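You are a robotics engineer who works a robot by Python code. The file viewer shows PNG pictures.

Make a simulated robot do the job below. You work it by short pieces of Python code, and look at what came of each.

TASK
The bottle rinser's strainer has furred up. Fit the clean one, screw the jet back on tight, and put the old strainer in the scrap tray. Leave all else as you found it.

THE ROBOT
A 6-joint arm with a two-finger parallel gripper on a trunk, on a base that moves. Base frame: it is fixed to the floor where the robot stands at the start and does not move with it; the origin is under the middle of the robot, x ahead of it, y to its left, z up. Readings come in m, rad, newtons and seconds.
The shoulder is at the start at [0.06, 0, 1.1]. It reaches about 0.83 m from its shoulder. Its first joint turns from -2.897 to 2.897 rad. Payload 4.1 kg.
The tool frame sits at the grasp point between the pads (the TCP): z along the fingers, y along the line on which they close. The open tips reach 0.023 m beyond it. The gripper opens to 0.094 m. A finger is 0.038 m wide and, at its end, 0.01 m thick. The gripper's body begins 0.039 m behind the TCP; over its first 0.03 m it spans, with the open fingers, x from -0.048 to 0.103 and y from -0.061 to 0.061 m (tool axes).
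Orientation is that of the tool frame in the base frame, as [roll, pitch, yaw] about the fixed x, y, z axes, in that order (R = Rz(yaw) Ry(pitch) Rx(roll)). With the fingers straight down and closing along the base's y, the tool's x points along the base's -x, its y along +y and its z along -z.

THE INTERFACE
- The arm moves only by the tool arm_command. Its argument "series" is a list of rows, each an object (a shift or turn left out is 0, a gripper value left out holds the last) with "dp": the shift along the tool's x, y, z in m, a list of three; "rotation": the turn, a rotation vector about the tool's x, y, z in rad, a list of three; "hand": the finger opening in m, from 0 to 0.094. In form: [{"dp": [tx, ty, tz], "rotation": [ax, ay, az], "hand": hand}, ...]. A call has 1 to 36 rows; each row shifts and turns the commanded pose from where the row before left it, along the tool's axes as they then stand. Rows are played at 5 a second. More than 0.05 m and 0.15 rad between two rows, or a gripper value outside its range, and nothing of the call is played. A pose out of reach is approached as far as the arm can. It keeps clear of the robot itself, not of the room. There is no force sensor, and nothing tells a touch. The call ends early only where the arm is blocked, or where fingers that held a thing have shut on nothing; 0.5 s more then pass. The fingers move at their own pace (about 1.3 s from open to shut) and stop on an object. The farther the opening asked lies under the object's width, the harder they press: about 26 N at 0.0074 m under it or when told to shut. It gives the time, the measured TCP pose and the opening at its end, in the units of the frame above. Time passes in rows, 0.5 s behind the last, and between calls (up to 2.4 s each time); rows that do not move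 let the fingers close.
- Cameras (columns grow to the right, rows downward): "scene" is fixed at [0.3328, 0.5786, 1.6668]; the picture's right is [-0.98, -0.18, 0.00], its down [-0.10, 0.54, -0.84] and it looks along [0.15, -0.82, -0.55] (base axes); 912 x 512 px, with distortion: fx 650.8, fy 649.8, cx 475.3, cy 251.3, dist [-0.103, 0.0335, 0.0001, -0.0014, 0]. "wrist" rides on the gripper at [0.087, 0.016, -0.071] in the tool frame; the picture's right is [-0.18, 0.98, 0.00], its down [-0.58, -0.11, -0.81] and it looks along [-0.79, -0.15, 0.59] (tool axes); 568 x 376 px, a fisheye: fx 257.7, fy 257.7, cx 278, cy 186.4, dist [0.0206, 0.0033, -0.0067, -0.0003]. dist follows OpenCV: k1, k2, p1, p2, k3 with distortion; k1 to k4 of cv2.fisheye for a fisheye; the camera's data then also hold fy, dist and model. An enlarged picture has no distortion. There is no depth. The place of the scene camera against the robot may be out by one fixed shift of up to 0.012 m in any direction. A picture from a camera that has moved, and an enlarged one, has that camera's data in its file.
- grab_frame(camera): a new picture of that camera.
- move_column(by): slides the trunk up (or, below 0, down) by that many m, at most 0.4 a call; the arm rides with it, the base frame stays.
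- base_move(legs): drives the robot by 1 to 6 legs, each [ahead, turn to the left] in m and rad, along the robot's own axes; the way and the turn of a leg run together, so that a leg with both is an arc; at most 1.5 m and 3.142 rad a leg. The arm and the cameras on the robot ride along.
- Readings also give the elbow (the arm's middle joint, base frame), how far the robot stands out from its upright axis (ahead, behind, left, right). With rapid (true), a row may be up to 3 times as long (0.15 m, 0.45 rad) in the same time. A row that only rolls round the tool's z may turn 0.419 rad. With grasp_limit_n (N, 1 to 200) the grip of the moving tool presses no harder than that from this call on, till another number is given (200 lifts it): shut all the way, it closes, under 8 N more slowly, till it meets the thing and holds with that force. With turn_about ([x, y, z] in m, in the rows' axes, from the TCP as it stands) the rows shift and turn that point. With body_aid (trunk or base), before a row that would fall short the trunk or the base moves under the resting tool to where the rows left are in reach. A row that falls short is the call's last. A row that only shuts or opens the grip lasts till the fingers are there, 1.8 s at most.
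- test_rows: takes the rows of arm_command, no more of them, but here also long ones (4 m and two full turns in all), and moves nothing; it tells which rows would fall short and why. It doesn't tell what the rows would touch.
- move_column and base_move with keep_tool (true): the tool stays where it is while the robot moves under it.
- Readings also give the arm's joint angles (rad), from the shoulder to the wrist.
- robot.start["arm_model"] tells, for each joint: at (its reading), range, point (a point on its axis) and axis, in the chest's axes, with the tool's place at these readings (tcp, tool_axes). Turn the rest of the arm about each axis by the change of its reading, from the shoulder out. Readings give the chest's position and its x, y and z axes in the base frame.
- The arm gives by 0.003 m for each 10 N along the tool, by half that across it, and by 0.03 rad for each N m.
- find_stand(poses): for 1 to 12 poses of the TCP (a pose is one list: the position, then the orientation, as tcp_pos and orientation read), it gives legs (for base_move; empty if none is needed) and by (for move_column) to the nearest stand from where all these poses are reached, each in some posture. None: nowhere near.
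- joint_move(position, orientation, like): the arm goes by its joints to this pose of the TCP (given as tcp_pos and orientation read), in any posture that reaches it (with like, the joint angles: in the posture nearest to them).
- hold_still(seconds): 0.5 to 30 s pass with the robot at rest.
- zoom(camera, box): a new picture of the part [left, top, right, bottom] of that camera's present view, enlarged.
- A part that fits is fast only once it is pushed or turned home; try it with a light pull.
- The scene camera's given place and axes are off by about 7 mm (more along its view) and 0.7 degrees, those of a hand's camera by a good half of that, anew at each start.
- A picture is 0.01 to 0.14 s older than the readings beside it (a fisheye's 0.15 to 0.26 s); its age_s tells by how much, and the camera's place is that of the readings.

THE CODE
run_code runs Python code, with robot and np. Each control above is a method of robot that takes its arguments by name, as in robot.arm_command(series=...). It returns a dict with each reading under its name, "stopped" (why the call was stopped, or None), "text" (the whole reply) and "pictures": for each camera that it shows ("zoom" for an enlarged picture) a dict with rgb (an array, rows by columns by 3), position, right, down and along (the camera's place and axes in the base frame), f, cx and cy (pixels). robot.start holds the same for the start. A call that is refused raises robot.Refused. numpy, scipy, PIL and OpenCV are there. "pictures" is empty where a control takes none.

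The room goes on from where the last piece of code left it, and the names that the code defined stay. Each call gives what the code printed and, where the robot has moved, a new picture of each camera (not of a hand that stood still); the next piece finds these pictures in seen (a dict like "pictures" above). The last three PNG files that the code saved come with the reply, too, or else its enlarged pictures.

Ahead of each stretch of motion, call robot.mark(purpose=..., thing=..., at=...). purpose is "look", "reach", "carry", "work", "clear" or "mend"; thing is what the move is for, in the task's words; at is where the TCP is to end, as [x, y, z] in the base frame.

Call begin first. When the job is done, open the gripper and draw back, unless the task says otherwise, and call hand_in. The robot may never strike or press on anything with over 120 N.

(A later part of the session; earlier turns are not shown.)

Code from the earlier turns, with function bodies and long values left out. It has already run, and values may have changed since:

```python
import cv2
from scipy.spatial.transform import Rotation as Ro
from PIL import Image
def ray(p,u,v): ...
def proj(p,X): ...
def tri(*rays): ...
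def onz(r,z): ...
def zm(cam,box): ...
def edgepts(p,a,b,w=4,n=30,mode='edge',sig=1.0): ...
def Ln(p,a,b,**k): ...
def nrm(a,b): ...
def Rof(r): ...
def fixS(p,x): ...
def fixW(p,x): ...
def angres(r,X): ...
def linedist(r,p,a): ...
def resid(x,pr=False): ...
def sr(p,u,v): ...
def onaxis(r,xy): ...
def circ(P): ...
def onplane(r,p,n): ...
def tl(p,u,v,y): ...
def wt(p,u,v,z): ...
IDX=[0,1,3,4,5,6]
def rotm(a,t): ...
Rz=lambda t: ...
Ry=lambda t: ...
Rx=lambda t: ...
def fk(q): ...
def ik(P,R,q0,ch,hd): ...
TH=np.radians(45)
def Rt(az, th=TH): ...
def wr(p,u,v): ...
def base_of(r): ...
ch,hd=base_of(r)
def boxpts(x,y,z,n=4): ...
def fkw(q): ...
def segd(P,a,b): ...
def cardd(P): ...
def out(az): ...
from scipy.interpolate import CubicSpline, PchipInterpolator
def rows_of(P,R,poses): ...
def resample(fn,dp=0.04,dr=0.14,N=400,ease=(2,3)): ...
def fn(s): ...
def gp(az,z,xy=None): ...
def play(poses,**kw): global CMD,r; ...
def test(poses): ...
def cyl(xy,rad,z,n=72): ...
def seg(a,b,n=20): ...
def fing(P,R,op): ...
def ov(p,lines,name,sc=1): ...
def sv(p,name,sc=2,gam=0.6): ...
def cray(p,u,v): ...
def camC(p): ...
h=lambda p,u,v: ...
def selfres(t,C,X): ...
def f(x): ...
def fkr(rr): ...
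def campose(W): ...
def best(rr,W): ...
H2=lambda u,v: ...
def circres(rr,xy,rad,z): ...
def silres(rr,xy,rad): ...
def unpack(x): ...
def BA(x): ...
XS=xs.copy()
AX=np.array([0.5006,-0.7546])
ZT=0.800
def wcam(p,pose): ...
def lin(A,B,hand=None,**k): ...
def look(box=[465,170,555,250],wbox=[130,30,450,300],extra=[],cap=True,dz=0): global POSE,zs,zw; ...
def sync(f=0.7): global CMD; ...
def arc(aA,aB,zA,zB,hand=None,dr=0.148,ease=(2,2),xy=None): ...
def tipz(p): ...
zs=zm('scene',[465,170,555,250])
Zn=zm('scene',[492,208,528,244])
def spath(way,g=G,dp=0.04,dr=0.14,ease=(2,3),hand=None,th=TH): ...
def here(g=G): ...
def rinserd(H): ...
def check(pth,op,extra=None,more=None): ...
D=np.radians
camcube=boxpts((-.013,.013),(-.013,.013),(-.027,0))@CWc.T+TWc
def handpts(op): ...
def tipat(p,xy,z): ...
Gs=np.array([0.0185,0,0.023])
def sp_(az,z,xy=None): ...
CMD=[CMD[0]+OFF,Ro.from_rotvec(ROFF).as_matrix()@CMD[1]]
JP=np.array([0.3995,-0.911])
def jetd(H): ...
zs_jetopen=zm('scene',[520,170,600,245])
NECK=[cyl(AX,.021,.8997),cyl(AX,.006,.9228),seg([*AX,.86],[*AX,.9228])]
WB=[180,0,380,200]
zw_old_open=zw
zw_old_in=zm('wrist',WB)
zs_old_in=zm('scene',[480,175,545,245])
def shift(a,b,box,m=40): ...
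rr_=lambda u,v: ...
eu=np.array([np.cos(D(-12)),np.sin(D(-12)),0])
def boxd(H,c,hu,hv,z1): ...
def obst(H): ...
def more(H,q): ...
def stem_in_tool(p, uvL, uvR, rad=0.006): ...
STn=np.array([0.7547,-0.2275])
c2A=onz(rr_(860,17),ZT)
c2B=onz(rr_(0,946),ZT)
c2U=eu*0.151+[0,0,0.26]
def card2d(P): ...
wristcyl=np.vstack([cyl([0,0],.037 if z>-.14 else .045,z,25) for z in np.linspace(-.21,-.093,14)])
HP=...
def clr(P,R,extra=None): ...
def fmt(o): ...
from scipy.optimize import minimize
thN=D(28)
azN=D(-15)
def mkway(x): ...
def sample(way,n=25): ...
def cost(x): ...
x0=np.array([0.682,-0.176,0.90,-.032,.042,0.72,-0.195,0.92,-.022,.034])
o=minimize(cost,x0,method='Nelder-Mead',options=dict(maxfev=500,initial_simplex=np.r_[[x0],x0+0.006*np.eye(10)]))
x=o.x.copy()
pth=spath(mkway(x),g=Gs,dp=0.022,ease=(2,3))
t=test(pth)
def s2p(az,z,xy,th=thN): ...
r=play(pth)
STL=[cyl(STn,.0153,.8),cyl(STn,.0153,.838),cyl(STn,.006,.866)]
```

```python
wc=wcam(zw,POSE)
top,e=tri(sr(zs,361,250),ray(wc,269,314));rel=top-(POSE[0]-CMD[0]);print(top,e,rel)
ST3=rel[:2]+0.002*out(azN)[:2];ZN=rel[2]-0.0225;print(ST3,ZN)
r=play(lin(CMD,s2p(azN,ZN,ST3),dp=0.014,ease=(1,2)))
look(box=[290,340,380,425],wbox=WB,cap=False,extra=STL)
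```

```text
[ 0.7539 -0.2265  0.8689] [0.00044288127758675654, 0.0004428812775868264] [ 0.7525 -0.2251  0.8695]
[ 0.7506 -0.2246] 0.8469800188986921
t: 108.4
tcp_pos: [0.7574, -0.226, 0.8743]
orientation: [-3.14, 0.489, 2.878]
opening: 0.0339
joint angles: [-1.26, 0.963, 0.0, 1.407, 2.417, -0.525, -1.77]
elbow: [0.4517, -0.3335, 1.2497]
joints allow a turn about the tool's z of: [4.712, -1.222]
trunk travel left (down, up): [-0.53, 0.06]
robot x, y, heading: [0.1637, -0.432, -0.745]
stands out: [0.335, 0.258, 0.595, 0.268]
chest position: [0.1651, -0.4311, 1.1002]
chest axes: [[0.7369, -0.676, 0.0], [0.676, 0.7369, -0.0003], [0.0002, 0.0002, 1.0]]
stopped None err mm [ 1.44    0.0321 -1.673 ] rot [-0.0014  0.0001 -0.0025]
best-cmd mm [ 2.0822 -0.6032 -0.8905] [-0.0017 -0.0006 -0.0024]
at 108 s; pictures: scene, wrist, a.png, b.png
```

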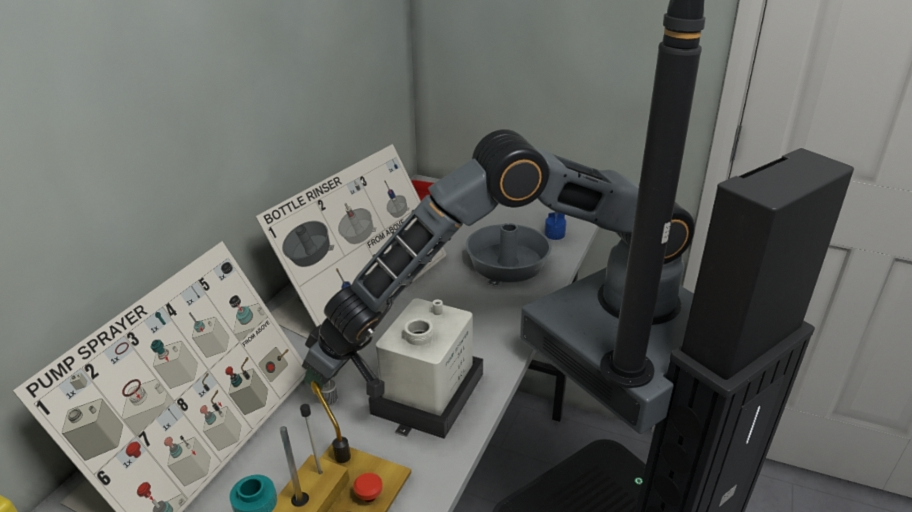

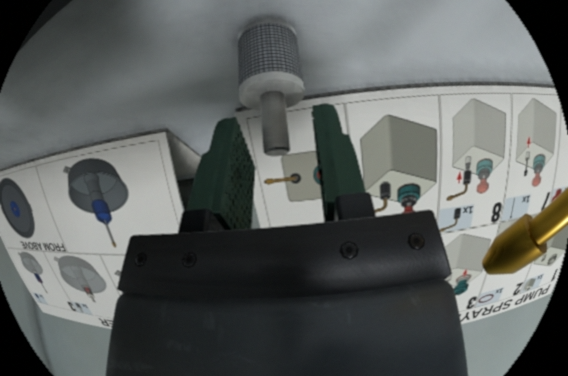

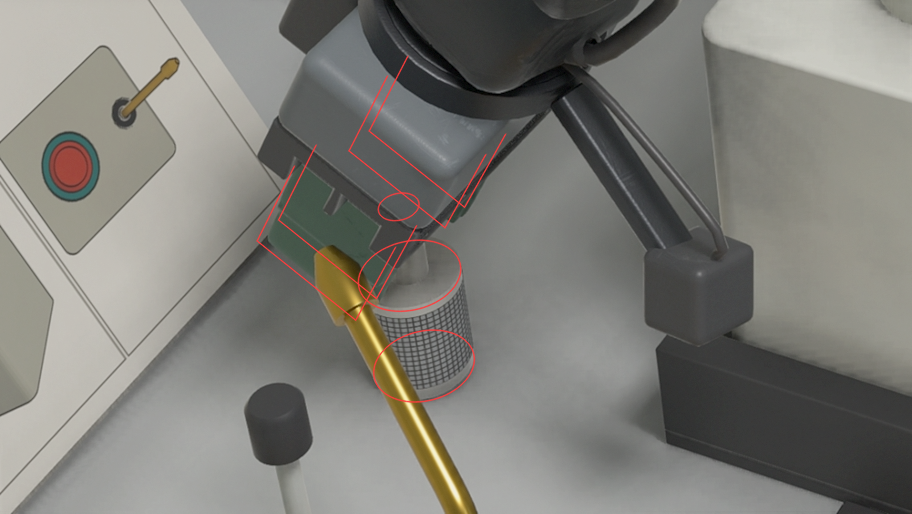

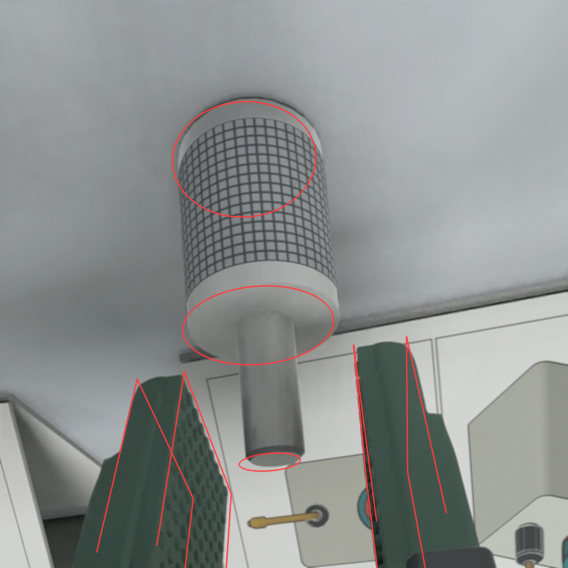

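```python
zw_new_open=zw
r=play([(*CMD,0.018),(*CMD,0.0)])
look(box=[290,340,380,425],wbox=WB,cap=False);print(shift(zw_new_open,zw,(190,120,330,290)))
azI=D(8)
strN=(np.r_[cyl([.002,0],.0155,-.047,16),cyl([.002,0],.0155,-.026,16),cyl([.002,0],.0155,-.008,16)])@Rt(0,thN)+Gs
AI=AX+0.0015*out(azI)[:2]
way=[[*here(Gs),thN],[*ST3,0.89,azN,thN],[0.745,-0.255,0.97,azN,D(31)],[0.695,-0.43,1.0,D(-17),D(42)],[0.61,-0.60,0.99,D(-14),D(50)],[0.535,-0.715,0.98,D(0),D(37)],[*AI,0.968,azI,thN],[*AI,0.957,azI,thN]]
pth=spath(way,g=Gs,dp=0.038,ease=(3,6))
q=np.array(r['joint angles'])
for p in pth:
    q,e=ik(p[0],p[1],q,ch,hd);print((p[0]+p[1]@Gs).round(3),q[IDX].round(2),fmt(clr(p[0],p[1],strN)))
print(len(pth),test(pth))
```

```text
t: 109.6
tcp_pos: [0.7576, -0.2257, 0.8742]
orientation: [-3.14, 0.489, 2.88]
opening: 0.0107
joint angles: [-1.26, 0.965, 0.0, 1.405, 2.419, -0.525, -1.77]
elbow: [0.4489, -0.3307, 1.2509]
joints allow a turn about the tool's z of: [4.712, -1.222]
trunk travel left (down, up): [-0.53, 0.06]
robot x, y, heading: [0.1637, -0.432, -0.745]
stands out: [0.329, 0.258, 0.596, 0.268]
chest position: [0.165, -0.4311, 1.1002]
chest axes: [[0.7369, -0.676, 0.0], [0.676, 0.7369, -0.0002], [0.0001, 0.0001, 1.0]]
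stopped None err mm [ 1.64    0.3321 -1.773 ] rot [-0.0014  0.0001 -0.0005]
best-cmd mm [ 2.2316 -0.2857 -1.1718] [-0.0014 -0.0005 -0.0022]
(np.float64(3.41240993142128), np.float64(16.292028814554214), np.float32(0.93534756))
[ 0.751 -0.225  0.856] [-1.26  0.94  1.42  2.43 -0.53 -1.79] lance 0.015 tank 0.023 neck 0.054
[ 0.751 -0.225  0.874] [-1.26  0.9   1.43  2.47 -0.56 -1.83] lance 0.016 tank 0.023 neck 0.056
[ 0.75  -0.225  0.902] [-1.26  0.84  1.44  2.51 -0.59 -1.87] tank 0.024 lance 0.034 neck 0.055
[ 0.749 -0.235  0.937] [-1.25  0.76  1.48  2.52 -0.62 -1.91] tank 0.026 neck 0.049 lance 0.052
[ 0.745 -0.253  0.968] [-1.23  0.66  1.55  2.49 -0.62 -1.91] neck 0.042 tank 0.048 lance 0.081
[ 0.738 -0.285  0.982] [-1.19  0.57  1.67  2.4  -0.56 -1.85] neck 0.027 tank 0.057 outl 0.097
[ 0.729 -0.32   0.99 ] [-1.14  0.5   1.79  2.29 -0.5  -1.77] neck 0.026 tank 0.060 outl 0.067
[ 0.719 -0.355  0.995] [-1.09  0.42  1.9   2.15 -0.45 -1.68] neck 0.032 outl 0.040 tank 0.061
[ 0.709 -0.39   0.998] [-1.02  0.36  2.    1.99 -0.39 -1.56] outl 0.028 neck 0.051 tank 0.059
[ 0.697 -0.424  1.   ] [-0.95  0.31  2.1   1.79 -0.34 -1.41] outl 0.031 tank 0.058 neck 0.078
[ 0.684 -0.458  1.   ] [-0.88  0.26  2.19  1.51 -0.29 -1.19] outl 0.051 tank 0.062 neck 0.109
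[ 0.669 -0.491  0.998] [-0.79  0.21  2.28  1.12 -0.27 -0.87] outl 0.082 tank 0.082 card 0.126
[ 0.652 -0.524  0.996] [-0.69  0.18  2.35  0.68 -0.27 -0.51] tank 0.111 outl 0.117 card 0.127
[ 0.635 -0.556  0.993] [-0.58  0.15  2.42  0.27 -0.29 -0.19] card 0.129 tank 0.144 outl 0.154
[ 0.617 -0.587  0.991] [-0.45  0.14  2.46 -0.1  -0.33  0.07] card 0.132 rinser 0.133 tank 0.179
[ 0.599 -0.619  0.989] [-0.31  0.13  2.48 -0.47 -0.36  0.31] rinser 0.108 card 0.135 tank 0.214
[ 0.58  -0.65   0.987] [-0.16  0.14  2.45 -0.95 -0.37  0.63] rinser 0.091 card 0.140 tank 0.250
[ 0.56  -0.681  0.984] [-0.02  0.16  2.39 -1.47 -0.41  0.97] rinser 0.075 card 0.147 tank 0.287
[ 0.541 -0.708  0.981] [ 0.07  0.19  2.32 -1.83 -0.47  1.19] rinser 0.045 card 0.154 tank 0.317
[ 0.524 -0.728  0.978] [ 0.14  0.22  2.26 -2.06 -0.54  1.3 ] rinser 0.020 card 0.162 tank 0.337
[ 0.511 -0.743  0.975] [ 0.18  0.25  2.21 -2.22 -0.58  1.37] rinser 0.004 card 0.171 tank 0.352
[ 0.501 -0.753  0.971] [ 0.2   0.27  2.18 -2.32 -0.61  1.4 ] rinser 0.006 card 0.178 tank 0.362
[ 0.499 -0.755  0.962] [ 0.21  0.29  2.17 -2.31 -0.6   1.37] rinser 0.009 card 0.175 tank 0.363
[ 0.499 -0.755  0.957] [ 0.21  0.31  2.17 -2.3  -0.59  1.35] rinser 0.008 card 0.173 tank 0.363
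24 every row is in reach
at 110 s; pictures: scene, wrist, a.png, b.png
```

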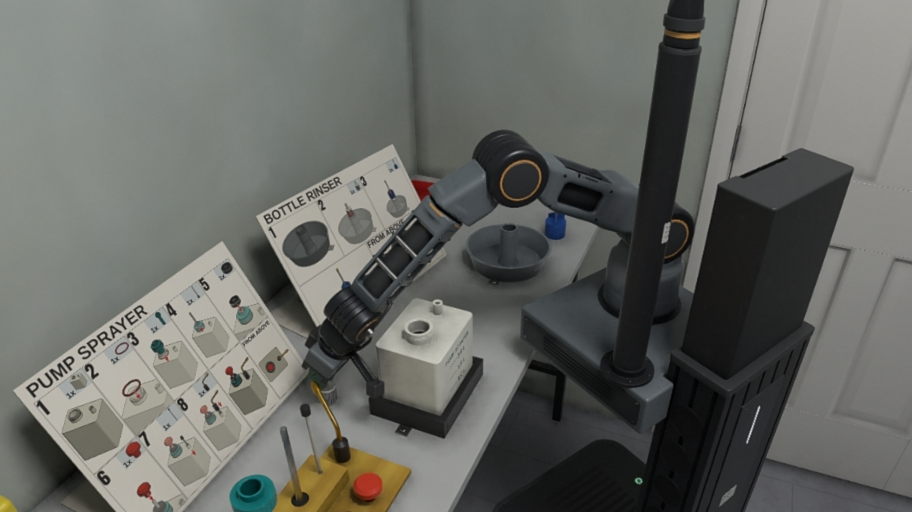

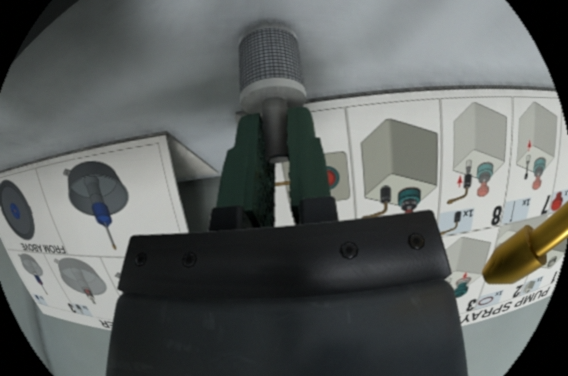

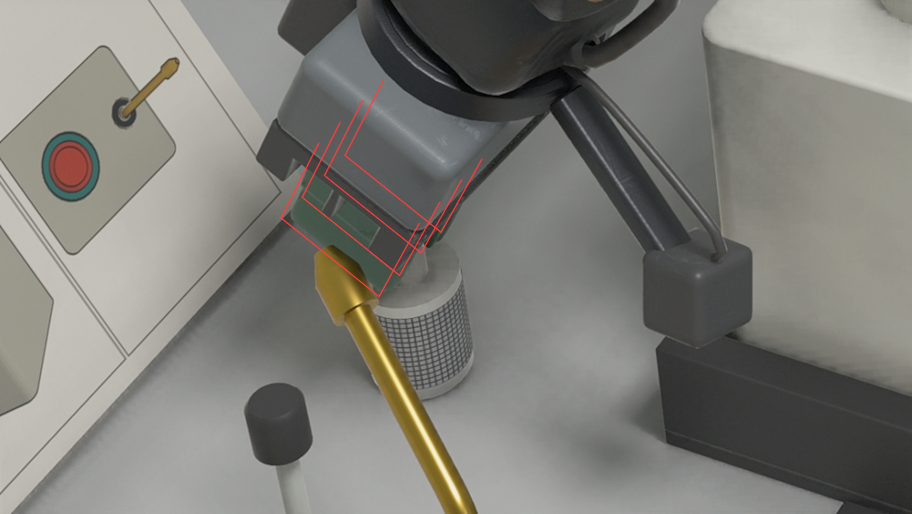

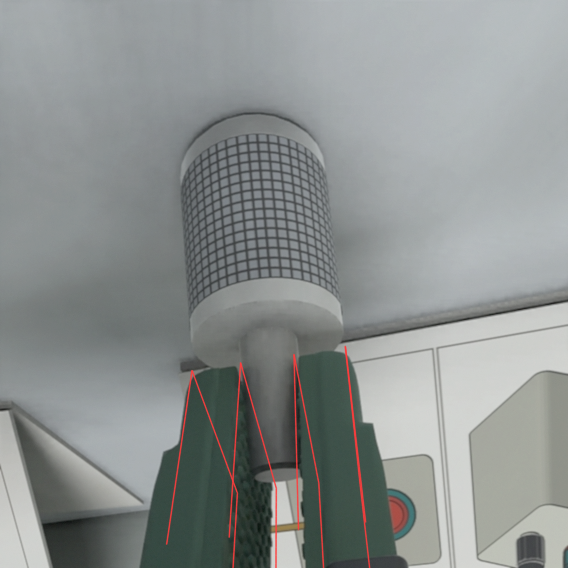

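```python
zw_new_held=zw
def rinserd(H):
    rr=np.linalg.norm(H[:,:2]-AX,axis=1)
    return min(np.hypot(np.maximum(rr-.103,0),np.maximum(H[:,2]-.851,0)).min(),np.hypot(np.maximum(rr-.021,0),np.maximum(H[:,2]-.900,0)).min())
way=[[*here(Gs),thN],[*ST3,0.89,azN,thN],[0.745,-0.255,0.972,azN,D(32)],[0.695,-0.43,1.005,D(-17),D(46)],[0.612,-0.60,0.99,D(-14),D(54)],[0.535,-0.715,0.978,D(0),D(39)],[*AI,0.966,azI,thN],[*AI,0.955,azI,thN]]
pth=spath(way,g=Gs,dp=0.038,ease=(3,6));pth.append(pth[-1])
c=[min(clr(p[0],p[1],strN).values()) for p in pth];print(np.round(c,3));t=test(pth);print(t)
assert t.startswith('every') and min(c[:-4])>0.013
robot.mark(purpose='carry',thing='clean strainer',at=s2p(azI,.902,AI)[0].tolist())
r=play(pth)
NK=[cyl(AX,.021,.8997),seg([*AX,.86],[*AX,.97])]
look(box=[485,190,535,240],wbox=WB,cap=False,extra=NK)
sv(zs,'a.png');sv(zw,'b.png');print(shift(zw_new_held,zw,(200,140,320,300)))
```

```text
[0.015 0.017 0.024 0.026 0.042 0.026 0.023 0.029 0.024 0.027 0.05  0.081
 0.112 0.128 0.13  0.106 0.089 0.071 0.041 0.027 0.025 0.022 0.013 0.008
 0.008]
every row is in reach
t: 114.8
tcp_pos: [0.505, -0.7536, 0.9825]
orientation: [-3.14, 0.487, -3.003]
opening: 0.0107
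joint angles: [0.202, 0.316, 0.0, 2.175, -2.288, -0.581, 1.346]
elbow: [0.2878, -0.5764, 1.3843]
joints allow a turn about the tool's z of: [1.571, -4.363]
trunk travel left (down, up): [-0.53, 0.06]
robot x, y, heading: [0.1637, -0.432, -0.745]
stands out: [0.51, 0.258, 0.268, 0.268]
chest position: [0.165, -0.4313, 1.1002]
chest axes: [[0.7369, -0.6761, -0.0001], [0.6761, 0.7369, -0.0001], [0.0001, 0.0, 1.0]]
stopped None err mm [ 0.4026  0.4382 -1.493 ] rot [-0.0016  0.0015 -0.0018]
best-cmd mm [ 0.8177 -0.1392 -1.1514] [-0.001   0.0011 -0.0016]
(np.float64(0.9997463455656543), np.float64(1.6598269045352936), np.float32(0.94788045))
at 115 s; pictures: scene, wrist, a.png, b.png
```

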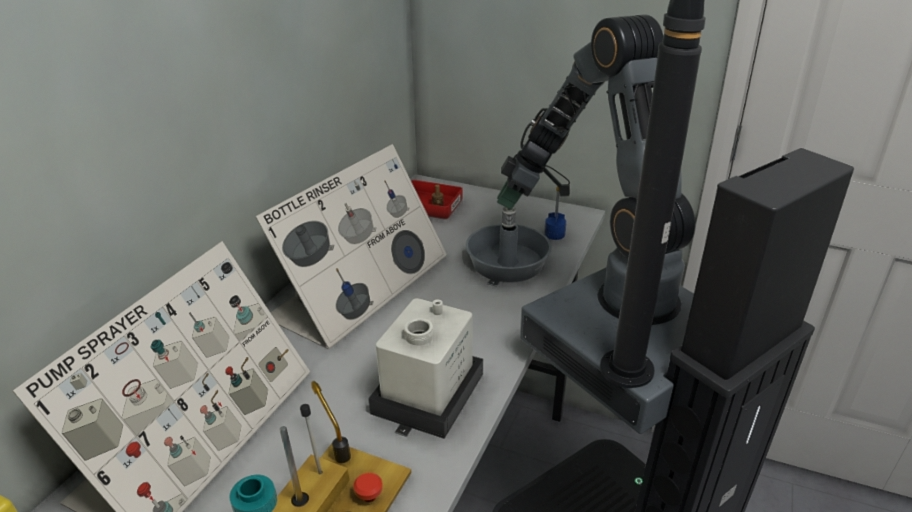

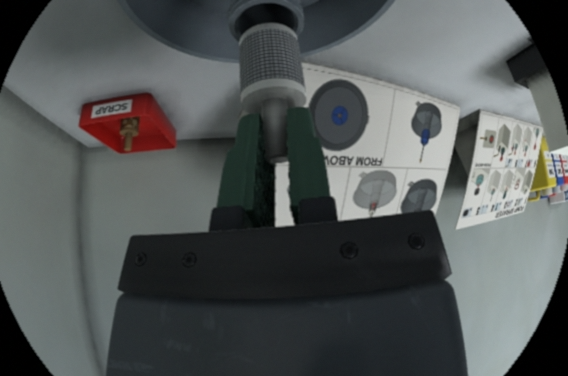

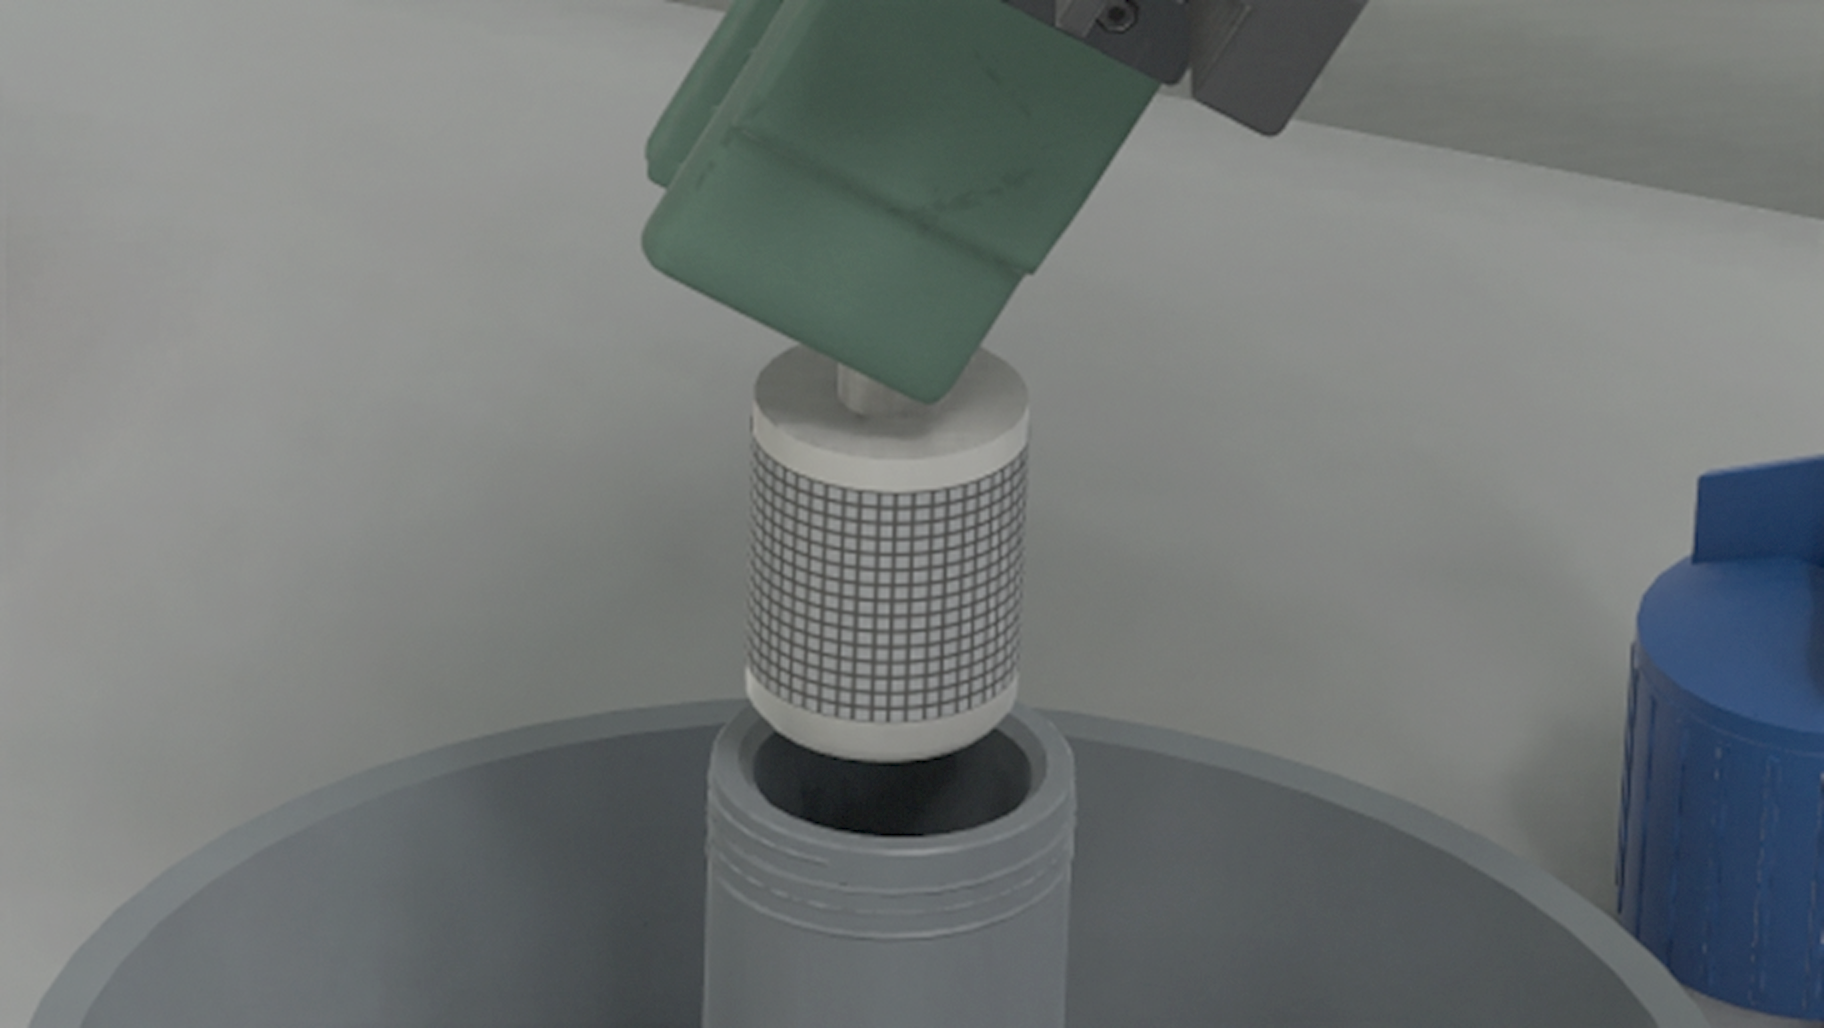

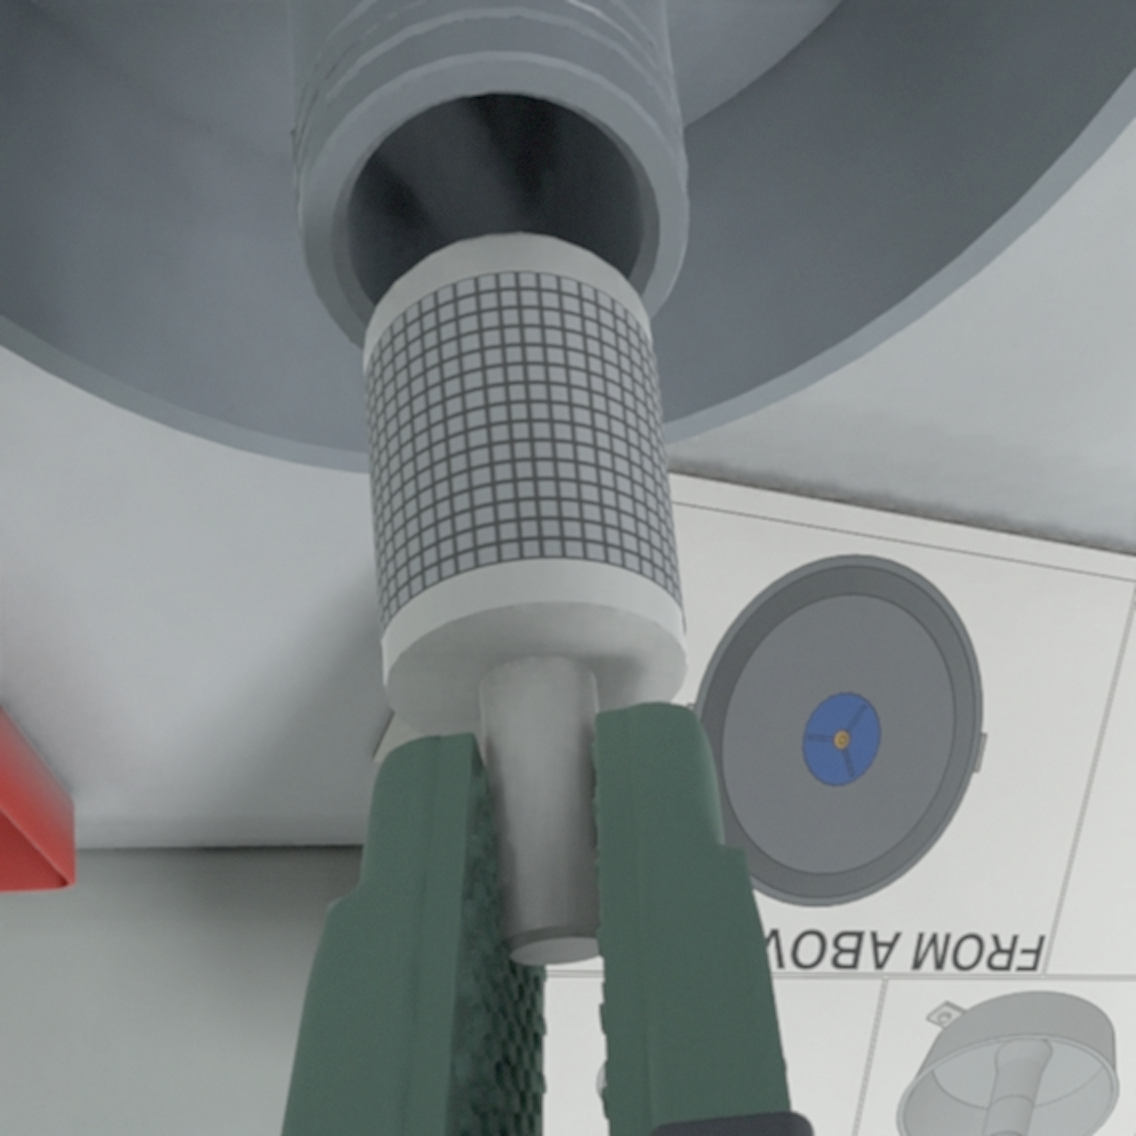

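```python
def midplane(cam,a,b):
    (o,d1),(_,d2)=ray(cam,*a),ray(cam,*b);u=d1[:2]/np.linalg.norm(d1[:2])+d2[:2]/np.linalg.norm(d2[:2]);return o[:2],u/np.linalg.norm(u)
def cross2(A,B):
    t=np.linalg.solve(np.c_[A[1],-B[1]],B[0]-A[0]);return A[0]+t[0]*A[1]
sc_=fixS(zs,XS);wc=wcam(zw,POSE)
def xy2(s1,s2,w1_,w2_): return cross2(midplane(sc_,H2(*s1),H2(*s2)),midplane(wc,H2(*w1_),H2(*w2_)))
nk=xy2((704,980),(1067,980),(289,40),(668,10));bt_=xy2((747,680),(1019,680),(364,355),(652,325));tp_=xy2((753,410),(1029,410),(383,660),(686,640))
print(nk,(bt_-nk)*1000,(tp_-nk)*1000)
print('disc z',onaxis(ray(sc_,*H2(891,397)),tp_),'stem top',onaxis(ray(wc,*H2(556,951)),tp_),'Gs',POSE[0]+POSE[1]@Gs)
```

```text
[ 0.5007 -0.7546] [1.518  0.2403] [1.7249 0.1584]
disc z [ 0.5025 -0.7544  0.9474] stem top [ 0.5024 -0.7549  0.9766] Gs [ 0.4999 -0.755   0.9539]
at 115 s; pictures: none, as the robot has not moved
```

```python
AI2=AI-np.array([0.0016,0.0002])
r=play([s2p(azI,z,AI2) for z in (0.952,0.948,0.944,0.939,0.931,0.922,0.913,0.906,0.902,0.9005)])
look(box=[485,195,535,245],wbox=WB,cap=False,extra=NECK);print(shift(zw_new_held,zw,(252,420,298,490),20))
```

```text
t: 117.0
tcp_pos: [0.5034, -0.7548, 0.9292]
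orientation: [-3.141, 0.488, -3.004]
opening: 0.0107
joint angles: [0.206, 0.456, 0.0, 2.185, -2.08, -0.496, 1.103]
elbow: [0.3117, -0.6073, 1.3652]
joints allow a turn about the tool's z of: [1.92, -4.014]
trunk travel left (down, up): [-0.53, 0.06]
robot x, y, heading: [0.1637, -0.432, -0.745]
stands out: [0.509, 0.258, 0.268, 0.268]
chest position: [0.1648, -0.4311, 1.1003]
chest axes: [[0.7369, -0.676, 0.0002], [0.676, 0.7369, -0.0001], [-0.0001, 0.0002, 1.0]]
stopped None err mm [ 0.4026 -0.5618 -0.293 ] rot [-0.0006  0.0006 -0.0023]
best-cmd mm [ 0.7387 -0.0584  0.7018] [-0.0006 -0.0003 -0.0018]
(np.float64(0.8214659988880157), np.float64(0.4617865979671478), np.float32(0.9516095))
at 117 s; pictures: scene, wrist, a.png, b.png
```

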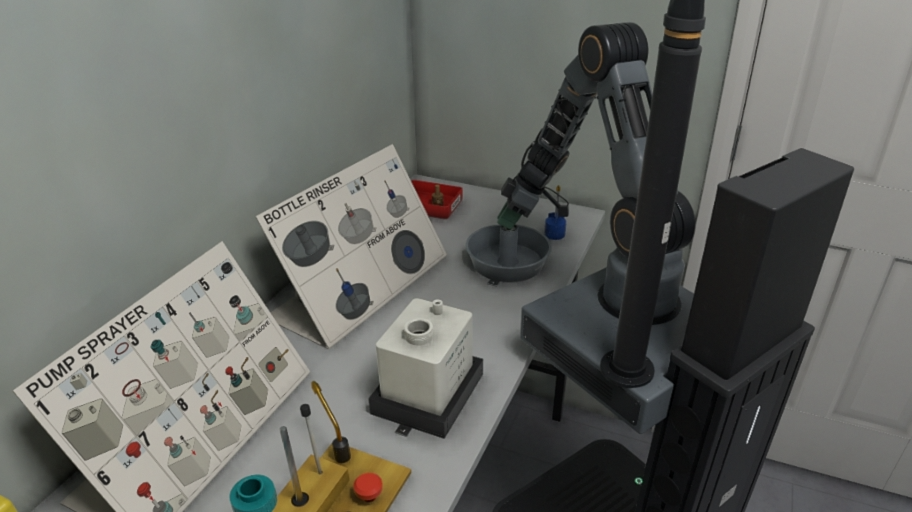

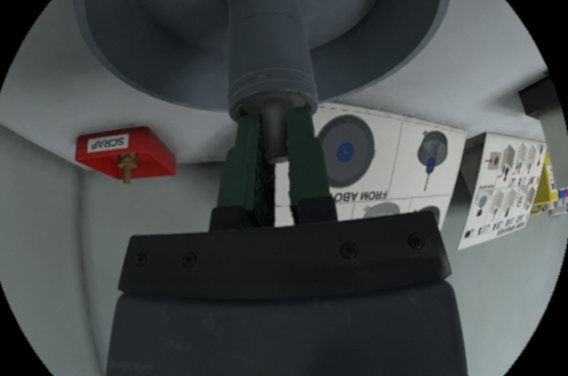

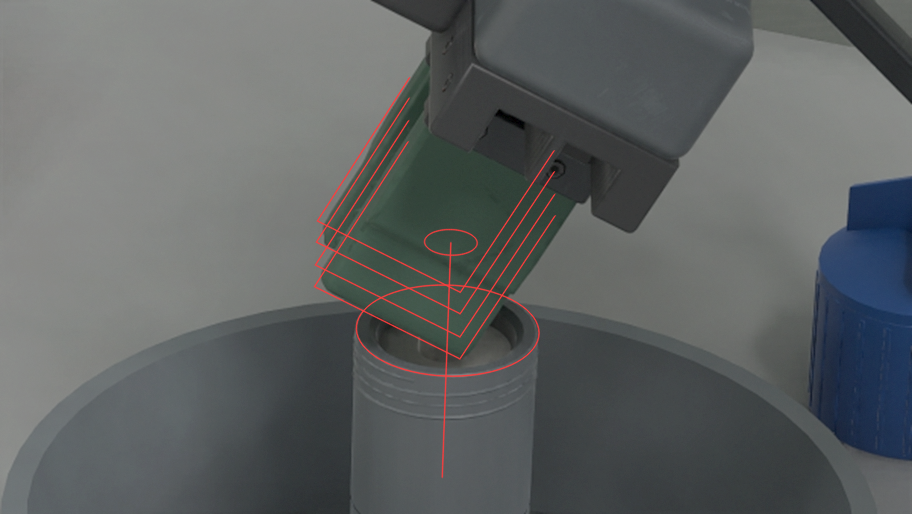

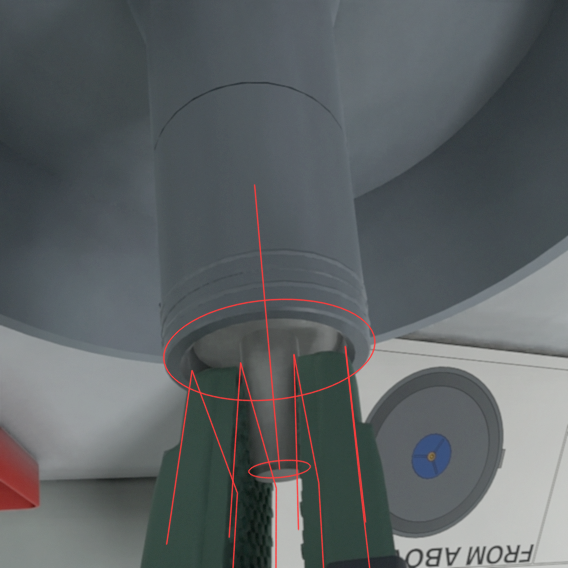

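```python
zs_in0,zw_in0=zs,zw
robot.mark(purpose='work',thing='clean strainer',at=s2p(azI,.9015,AI2)[0].tolist())
r=play([s2p(azI,0.8975,AI2),s2p(azI,0.8975,AI2)])
zs1=zm('scene',[485,195,535,245]);zw1=zm('wrist',WB)
k=1.55/zs1['f']/np.cos(D(29))*1000
print('finger',shift(zs_in0,zs1,(330,240,470,305)),'screw',shift(zs_in0,zs1,(535,145,590,200)),k,'stem',shift(zw_new_held,zw1,(252,420,298,490),20),'neck',shift(zw_in0,zw1,(180,240,350,325)))
r=play([s2p(azI,0.9012,AI2),s2p(azI,0.9038,AI2),s2p(azI,0.9038,AI2)])
zs2=zm('scene',[485,195,535,245]);zw2=zm('wrist',WB)
print('finger',shift(zs_in0,zs2,(330,240,470,305)),'screw',shift(zs_in0,zs2,(535,145,590,200)),k,'stem',shift(zw_new_held,zw2,(252,420,298,490),20),'neck',shift(zw_in0,zw2,(180,240,350,325)))
```

```text
t: 117.6
tcp_pos: [0.5032, -0.7549, 0.9291]
orientation: [-3.141, 0.488, -3.005]
opening: 0.0107
joint angles: [0.209, 0.459, 0.0, 2.183, -2.077, -0.499, 1.098]
elbow: [0.3087, -0.6093, 1.3633]
joints allow a turn about the tool's z of: [1.92, -4.014]
trunk travel left (down, up): [-0.53, 0.06]
robot x, y, heading: [0.1637, -0.432, -0.745]
stands out: [0.509, 0.258, 0.268, 0.268]
chest position: [0.1646, -0.4288, 1.1002]
chest axes: [[0.7369, -0.676, 0.0007], [0.676, 0.7369, -0.0002], [-0.0004, 0.0006, 1.0]]
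stopped None err mm [ 0.2026 -0.6618  2.607 ] rot [-0.0006  0.0006 -0.0033]
finger (np.float64(0.5818830132484436), np.float64(0.20686544477939606), np.float32(0.976335)) screw (np.float64(1.2607179880142212), np.float64(0.9979607935529202), np.float32(0.90228736)) 0.26598808369034266 stem (np.float64(0.8753388300538063), np.float64(0.4607839584350586), np.float32(0.951618)) neck (np.float64(-0.31753605604171753), np.float64(1.1221279203891754), np.float32(0.976534))
t: 118.6
tcp_pos: [0.5036, -0.7551, 0.9319]
orientation: [-3.141, 0.489, -3.004]
opening: 0.0107
joint angles: [0.208, 0.45, 0.0, 2.185, -2.093, -0.499, 1.114]
elbow: [0.3068, -0.6085, 1.3665]
joints allow a turn about the tool's z of: [1.92, -4.014]
trunk travel left (down, up): [-0.53, 0.06]
robot x, y, heading: [0.1637, -0.432, -0.745]
stands out: [0.509, 0.258, 0.268, 0.268]
chest position: [0.165, -0.4293, 1.1]
chest axes: [[0.7368, -0.6762, 0.0], [0.6762, 0.7368, -0.0001], [0.0, 0.0001, 1.0]]
stopped None err mm [ 0.6026 -0.8618 -0.893 ] rot [-0.0005 -0.0004 -0.0023]
finger (np.float64(1.4792460203170776), np.float64(-10.194583788514137), np.float32(0.89912915)) screw (np.float64(1.7535469979047775), np.float64(-10.07544731348753), np.float32(0.937789)) 0.26598808369034266 stem (np.float64(0.8680454194545746), np.float64(0.46898964047431946), np.float32(0.9515428)) neck (np.float64(3.321898013353348), np.float64(-12.809806451201439), np.float32(0.8809153))
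at 119 s; pictures: scene, wrist, 192_zoom.png, 194_zoom.png, 195_zoom.png
```

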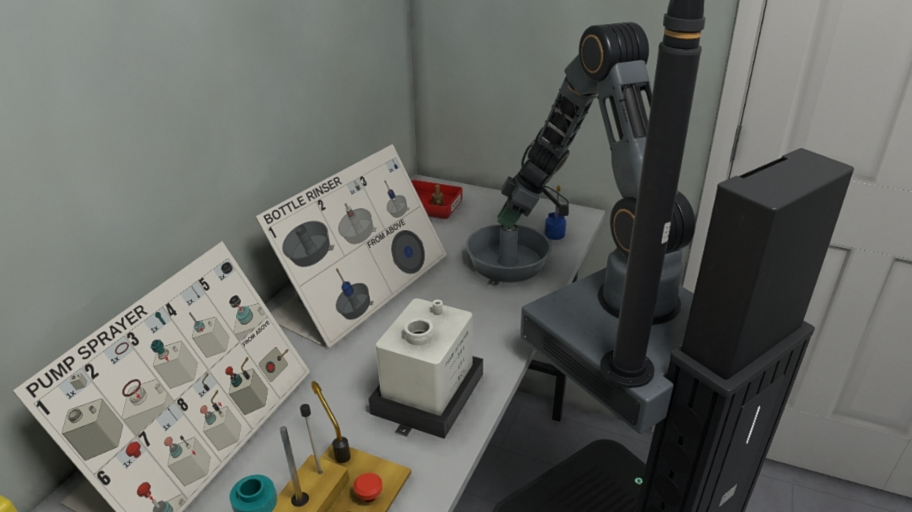

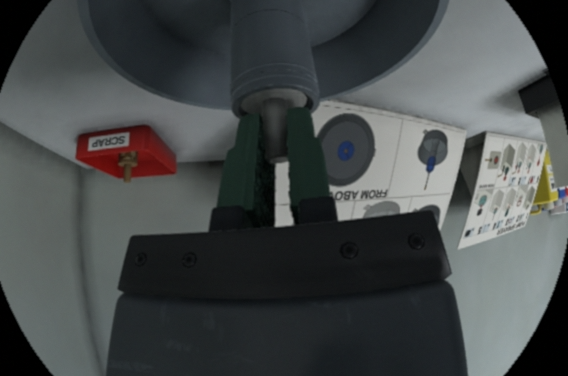

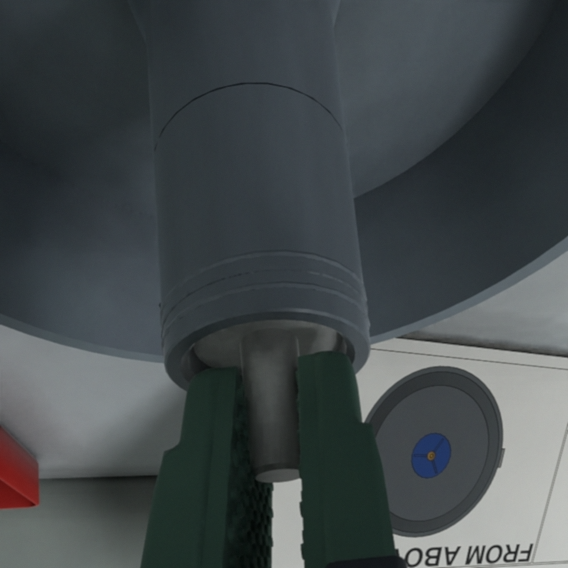

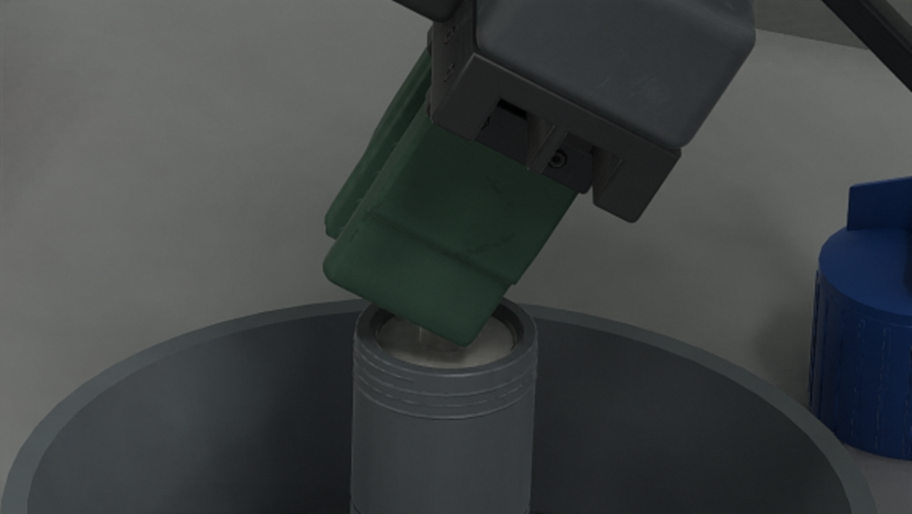

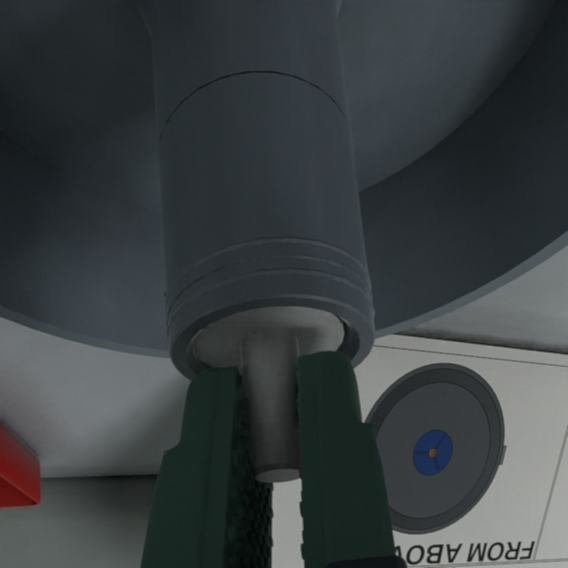

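```python
def reframe(p,ref):
    s=ref['f']/p['f'];M=np.array([[s,0,ref['cx']-s*p['cx']],[0,s,ref['cy']-s*p['cy']]])
    return cv2.warpAffine(p['rgb'],M,ref['rgb'].shape[1::-1],flags=cv2.INTER_CUBIC)
def norm(im): im=im.astype(float);return (255*np.clip(im/np.percentile(im,99),0,1)**0.7).astype(np.uint8)
tiles=[cv2.resize(norm(reframe(p,Zn)[190:400,300:590]),None,fx=2.2,fy=2.2,interpolation=cv2.INTER_CUBIC) for p in (Zn,zs_old_in,zs1,zs2)]
Image.fromarray(np.vstack([np.hstack(tiles[:2]),np.hstack(tiles[2:])])).save('a.png')
tiles=[cv2.resize(norm(reframe(p,zw_old_in)[260:500,140:400]),None,fx=2.2,fy=2.2,interpolation=cv2.INTER_CUBIC) for p in (zw_old_open,zw_old_in)]
Image.fromarray(np.hstack(tiles)).save('b.png')
```

```text
at 119 s; pictures: a.png, b.png
```

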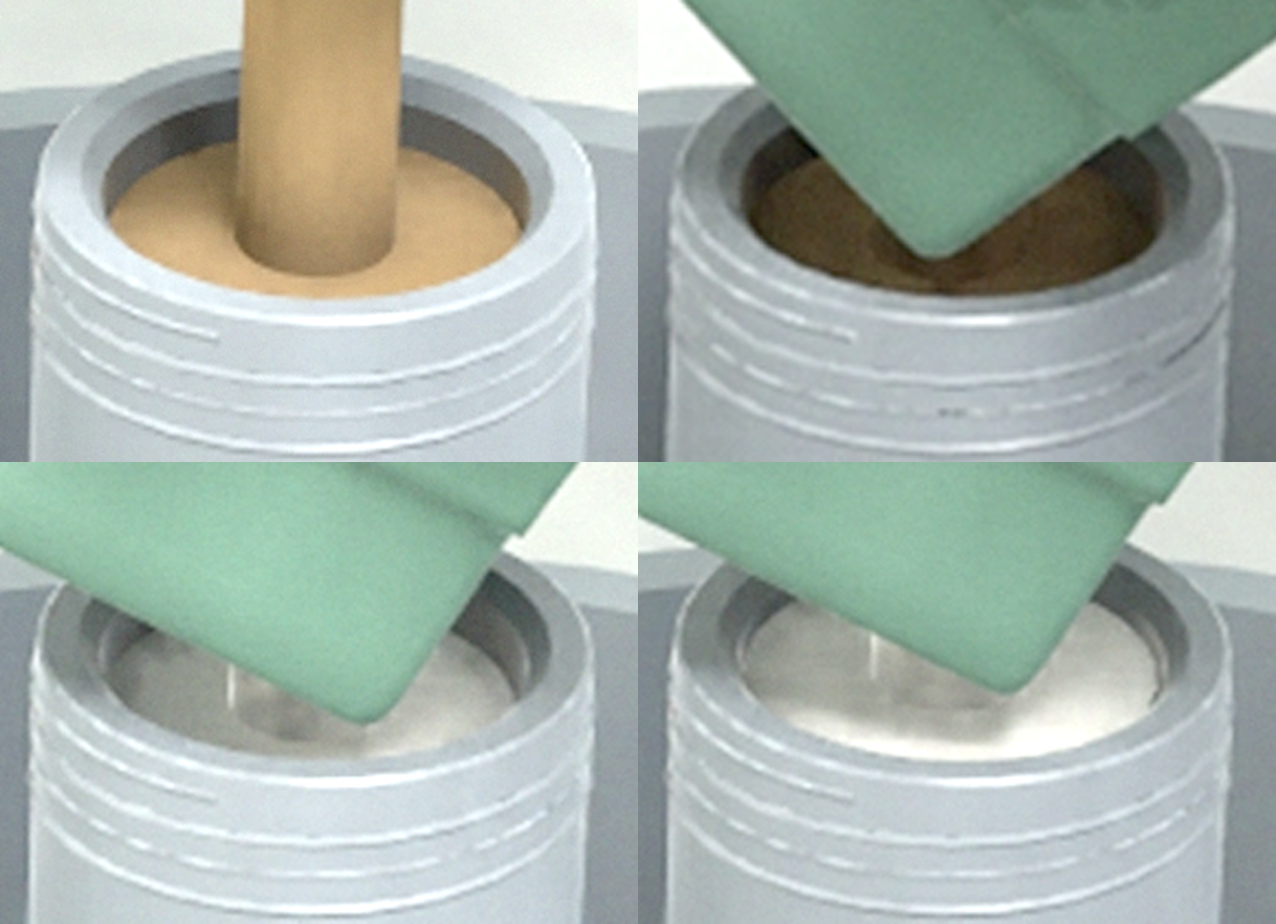

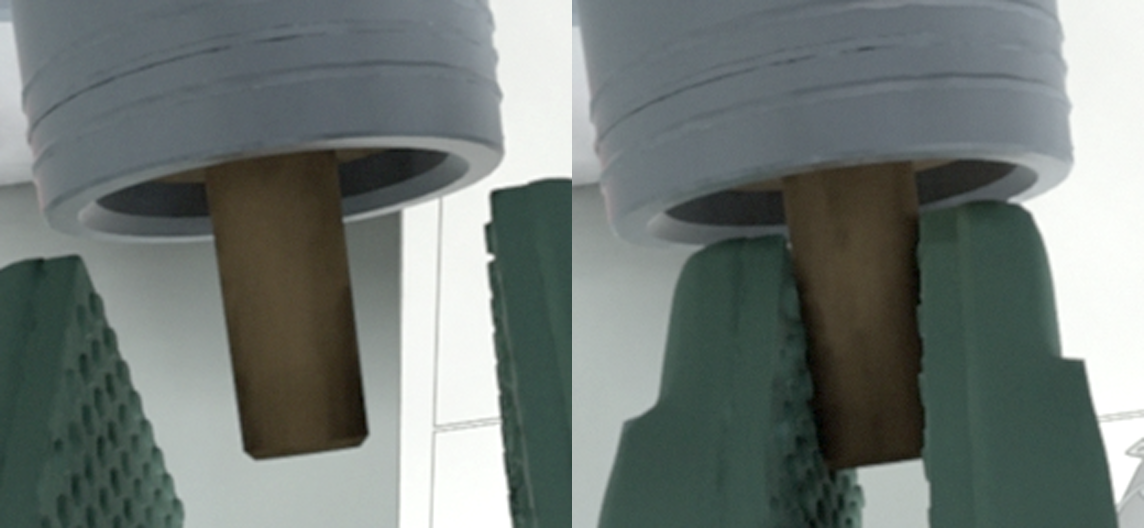

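```python
r=play([s2p(azI,0.8995,AI2)])
robot.mark(purpose='clear',thing='clean strainer',at=s2p(azI,.94,AI2)[0].tolist())
r=play([(*s2p(azI,0.9025,AI2),0.03),(*s2p(azI,0.9025,AI2),0.034)])
look(box=[520,170,600,245],wbox=WB,cap=False,extra=NECK)
print(tipat(zs,JP,0.936),tipat(zs_jetopen,JP,0.936))
```

```text
t: 119.1
tcp_pos: [0.5031, -0.7538, 0.9303]
orientation: [-3.141, 0.489, -3.004]
opening: 0.0107
joint angles: [0.208, 0.457, 0.0, 2.183, -2.079, -0.497, 1.1]
elbow: [0.3093, -0.608, 1.365]
joints allow a turn about the tool's z of: [1.92, -4.014]
trunk travel left (down, up): [-0.53, 0.06]
robot x, y, heading: [0.1637, -0.432, -0.745]
stands out: [0.509, 0.258, 0.268, 0.268]
chest position: [0.1647, -0.429, 1.1002]
chest axes: [[0.7368, -0.6761, 0.0005], [0.6761, 0.7368, -0.0001], [-0.0003, 0.0004, 1.0]]
stopped None err mm [0.1026 0.4382 1.807 ] rot [-0.0005 -0.0004 -0.0023]
t: 119.9
tcp_pos: [0.503, -0.7537, 0.9302]
orientation: [-3.141, 0.489, -3.004]
opening: 0.0337
joint angles: [0.208, 0.454, 0.0, 2.185, -2.084, -0.499, 1.107]
elbow: [0.308, -0.6097, 1.3676]
joints allow a turn about the tool's z of: [1.92, -4.014]
trunk travel left (down, up): [-0.53, 0.06]
robot x, y, heading: [0.1637, -0.432, -0.745]
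stands out: [0.509, 0.258, 0.268, 0.268]
chest position: [0.1658, -0.4288, 1.1006]
chest axes: [[0.7369, -0.676, 0.0], [0.676, 0.7369, 0.0], [0.0, 0.0, 1.0]]
stopped None err mm [ 0.0026  0.5382 -1.293 ] rot [-0.0005 -0.0004 -0.0023]
best-cmd mm [ 1.0575  0.622  -0.7318] [-0.0002 -0.0004 -0.0024]
(array([ 0.3996, -0.911 ,  0.9349]), np.float64(7.499195867995586)) (array([ 0.3996, -0.911 ,  0.9349]), np.float64(7.525827677984775))
at 120 s; pictures: scene, wrist, a.png, b.png
```

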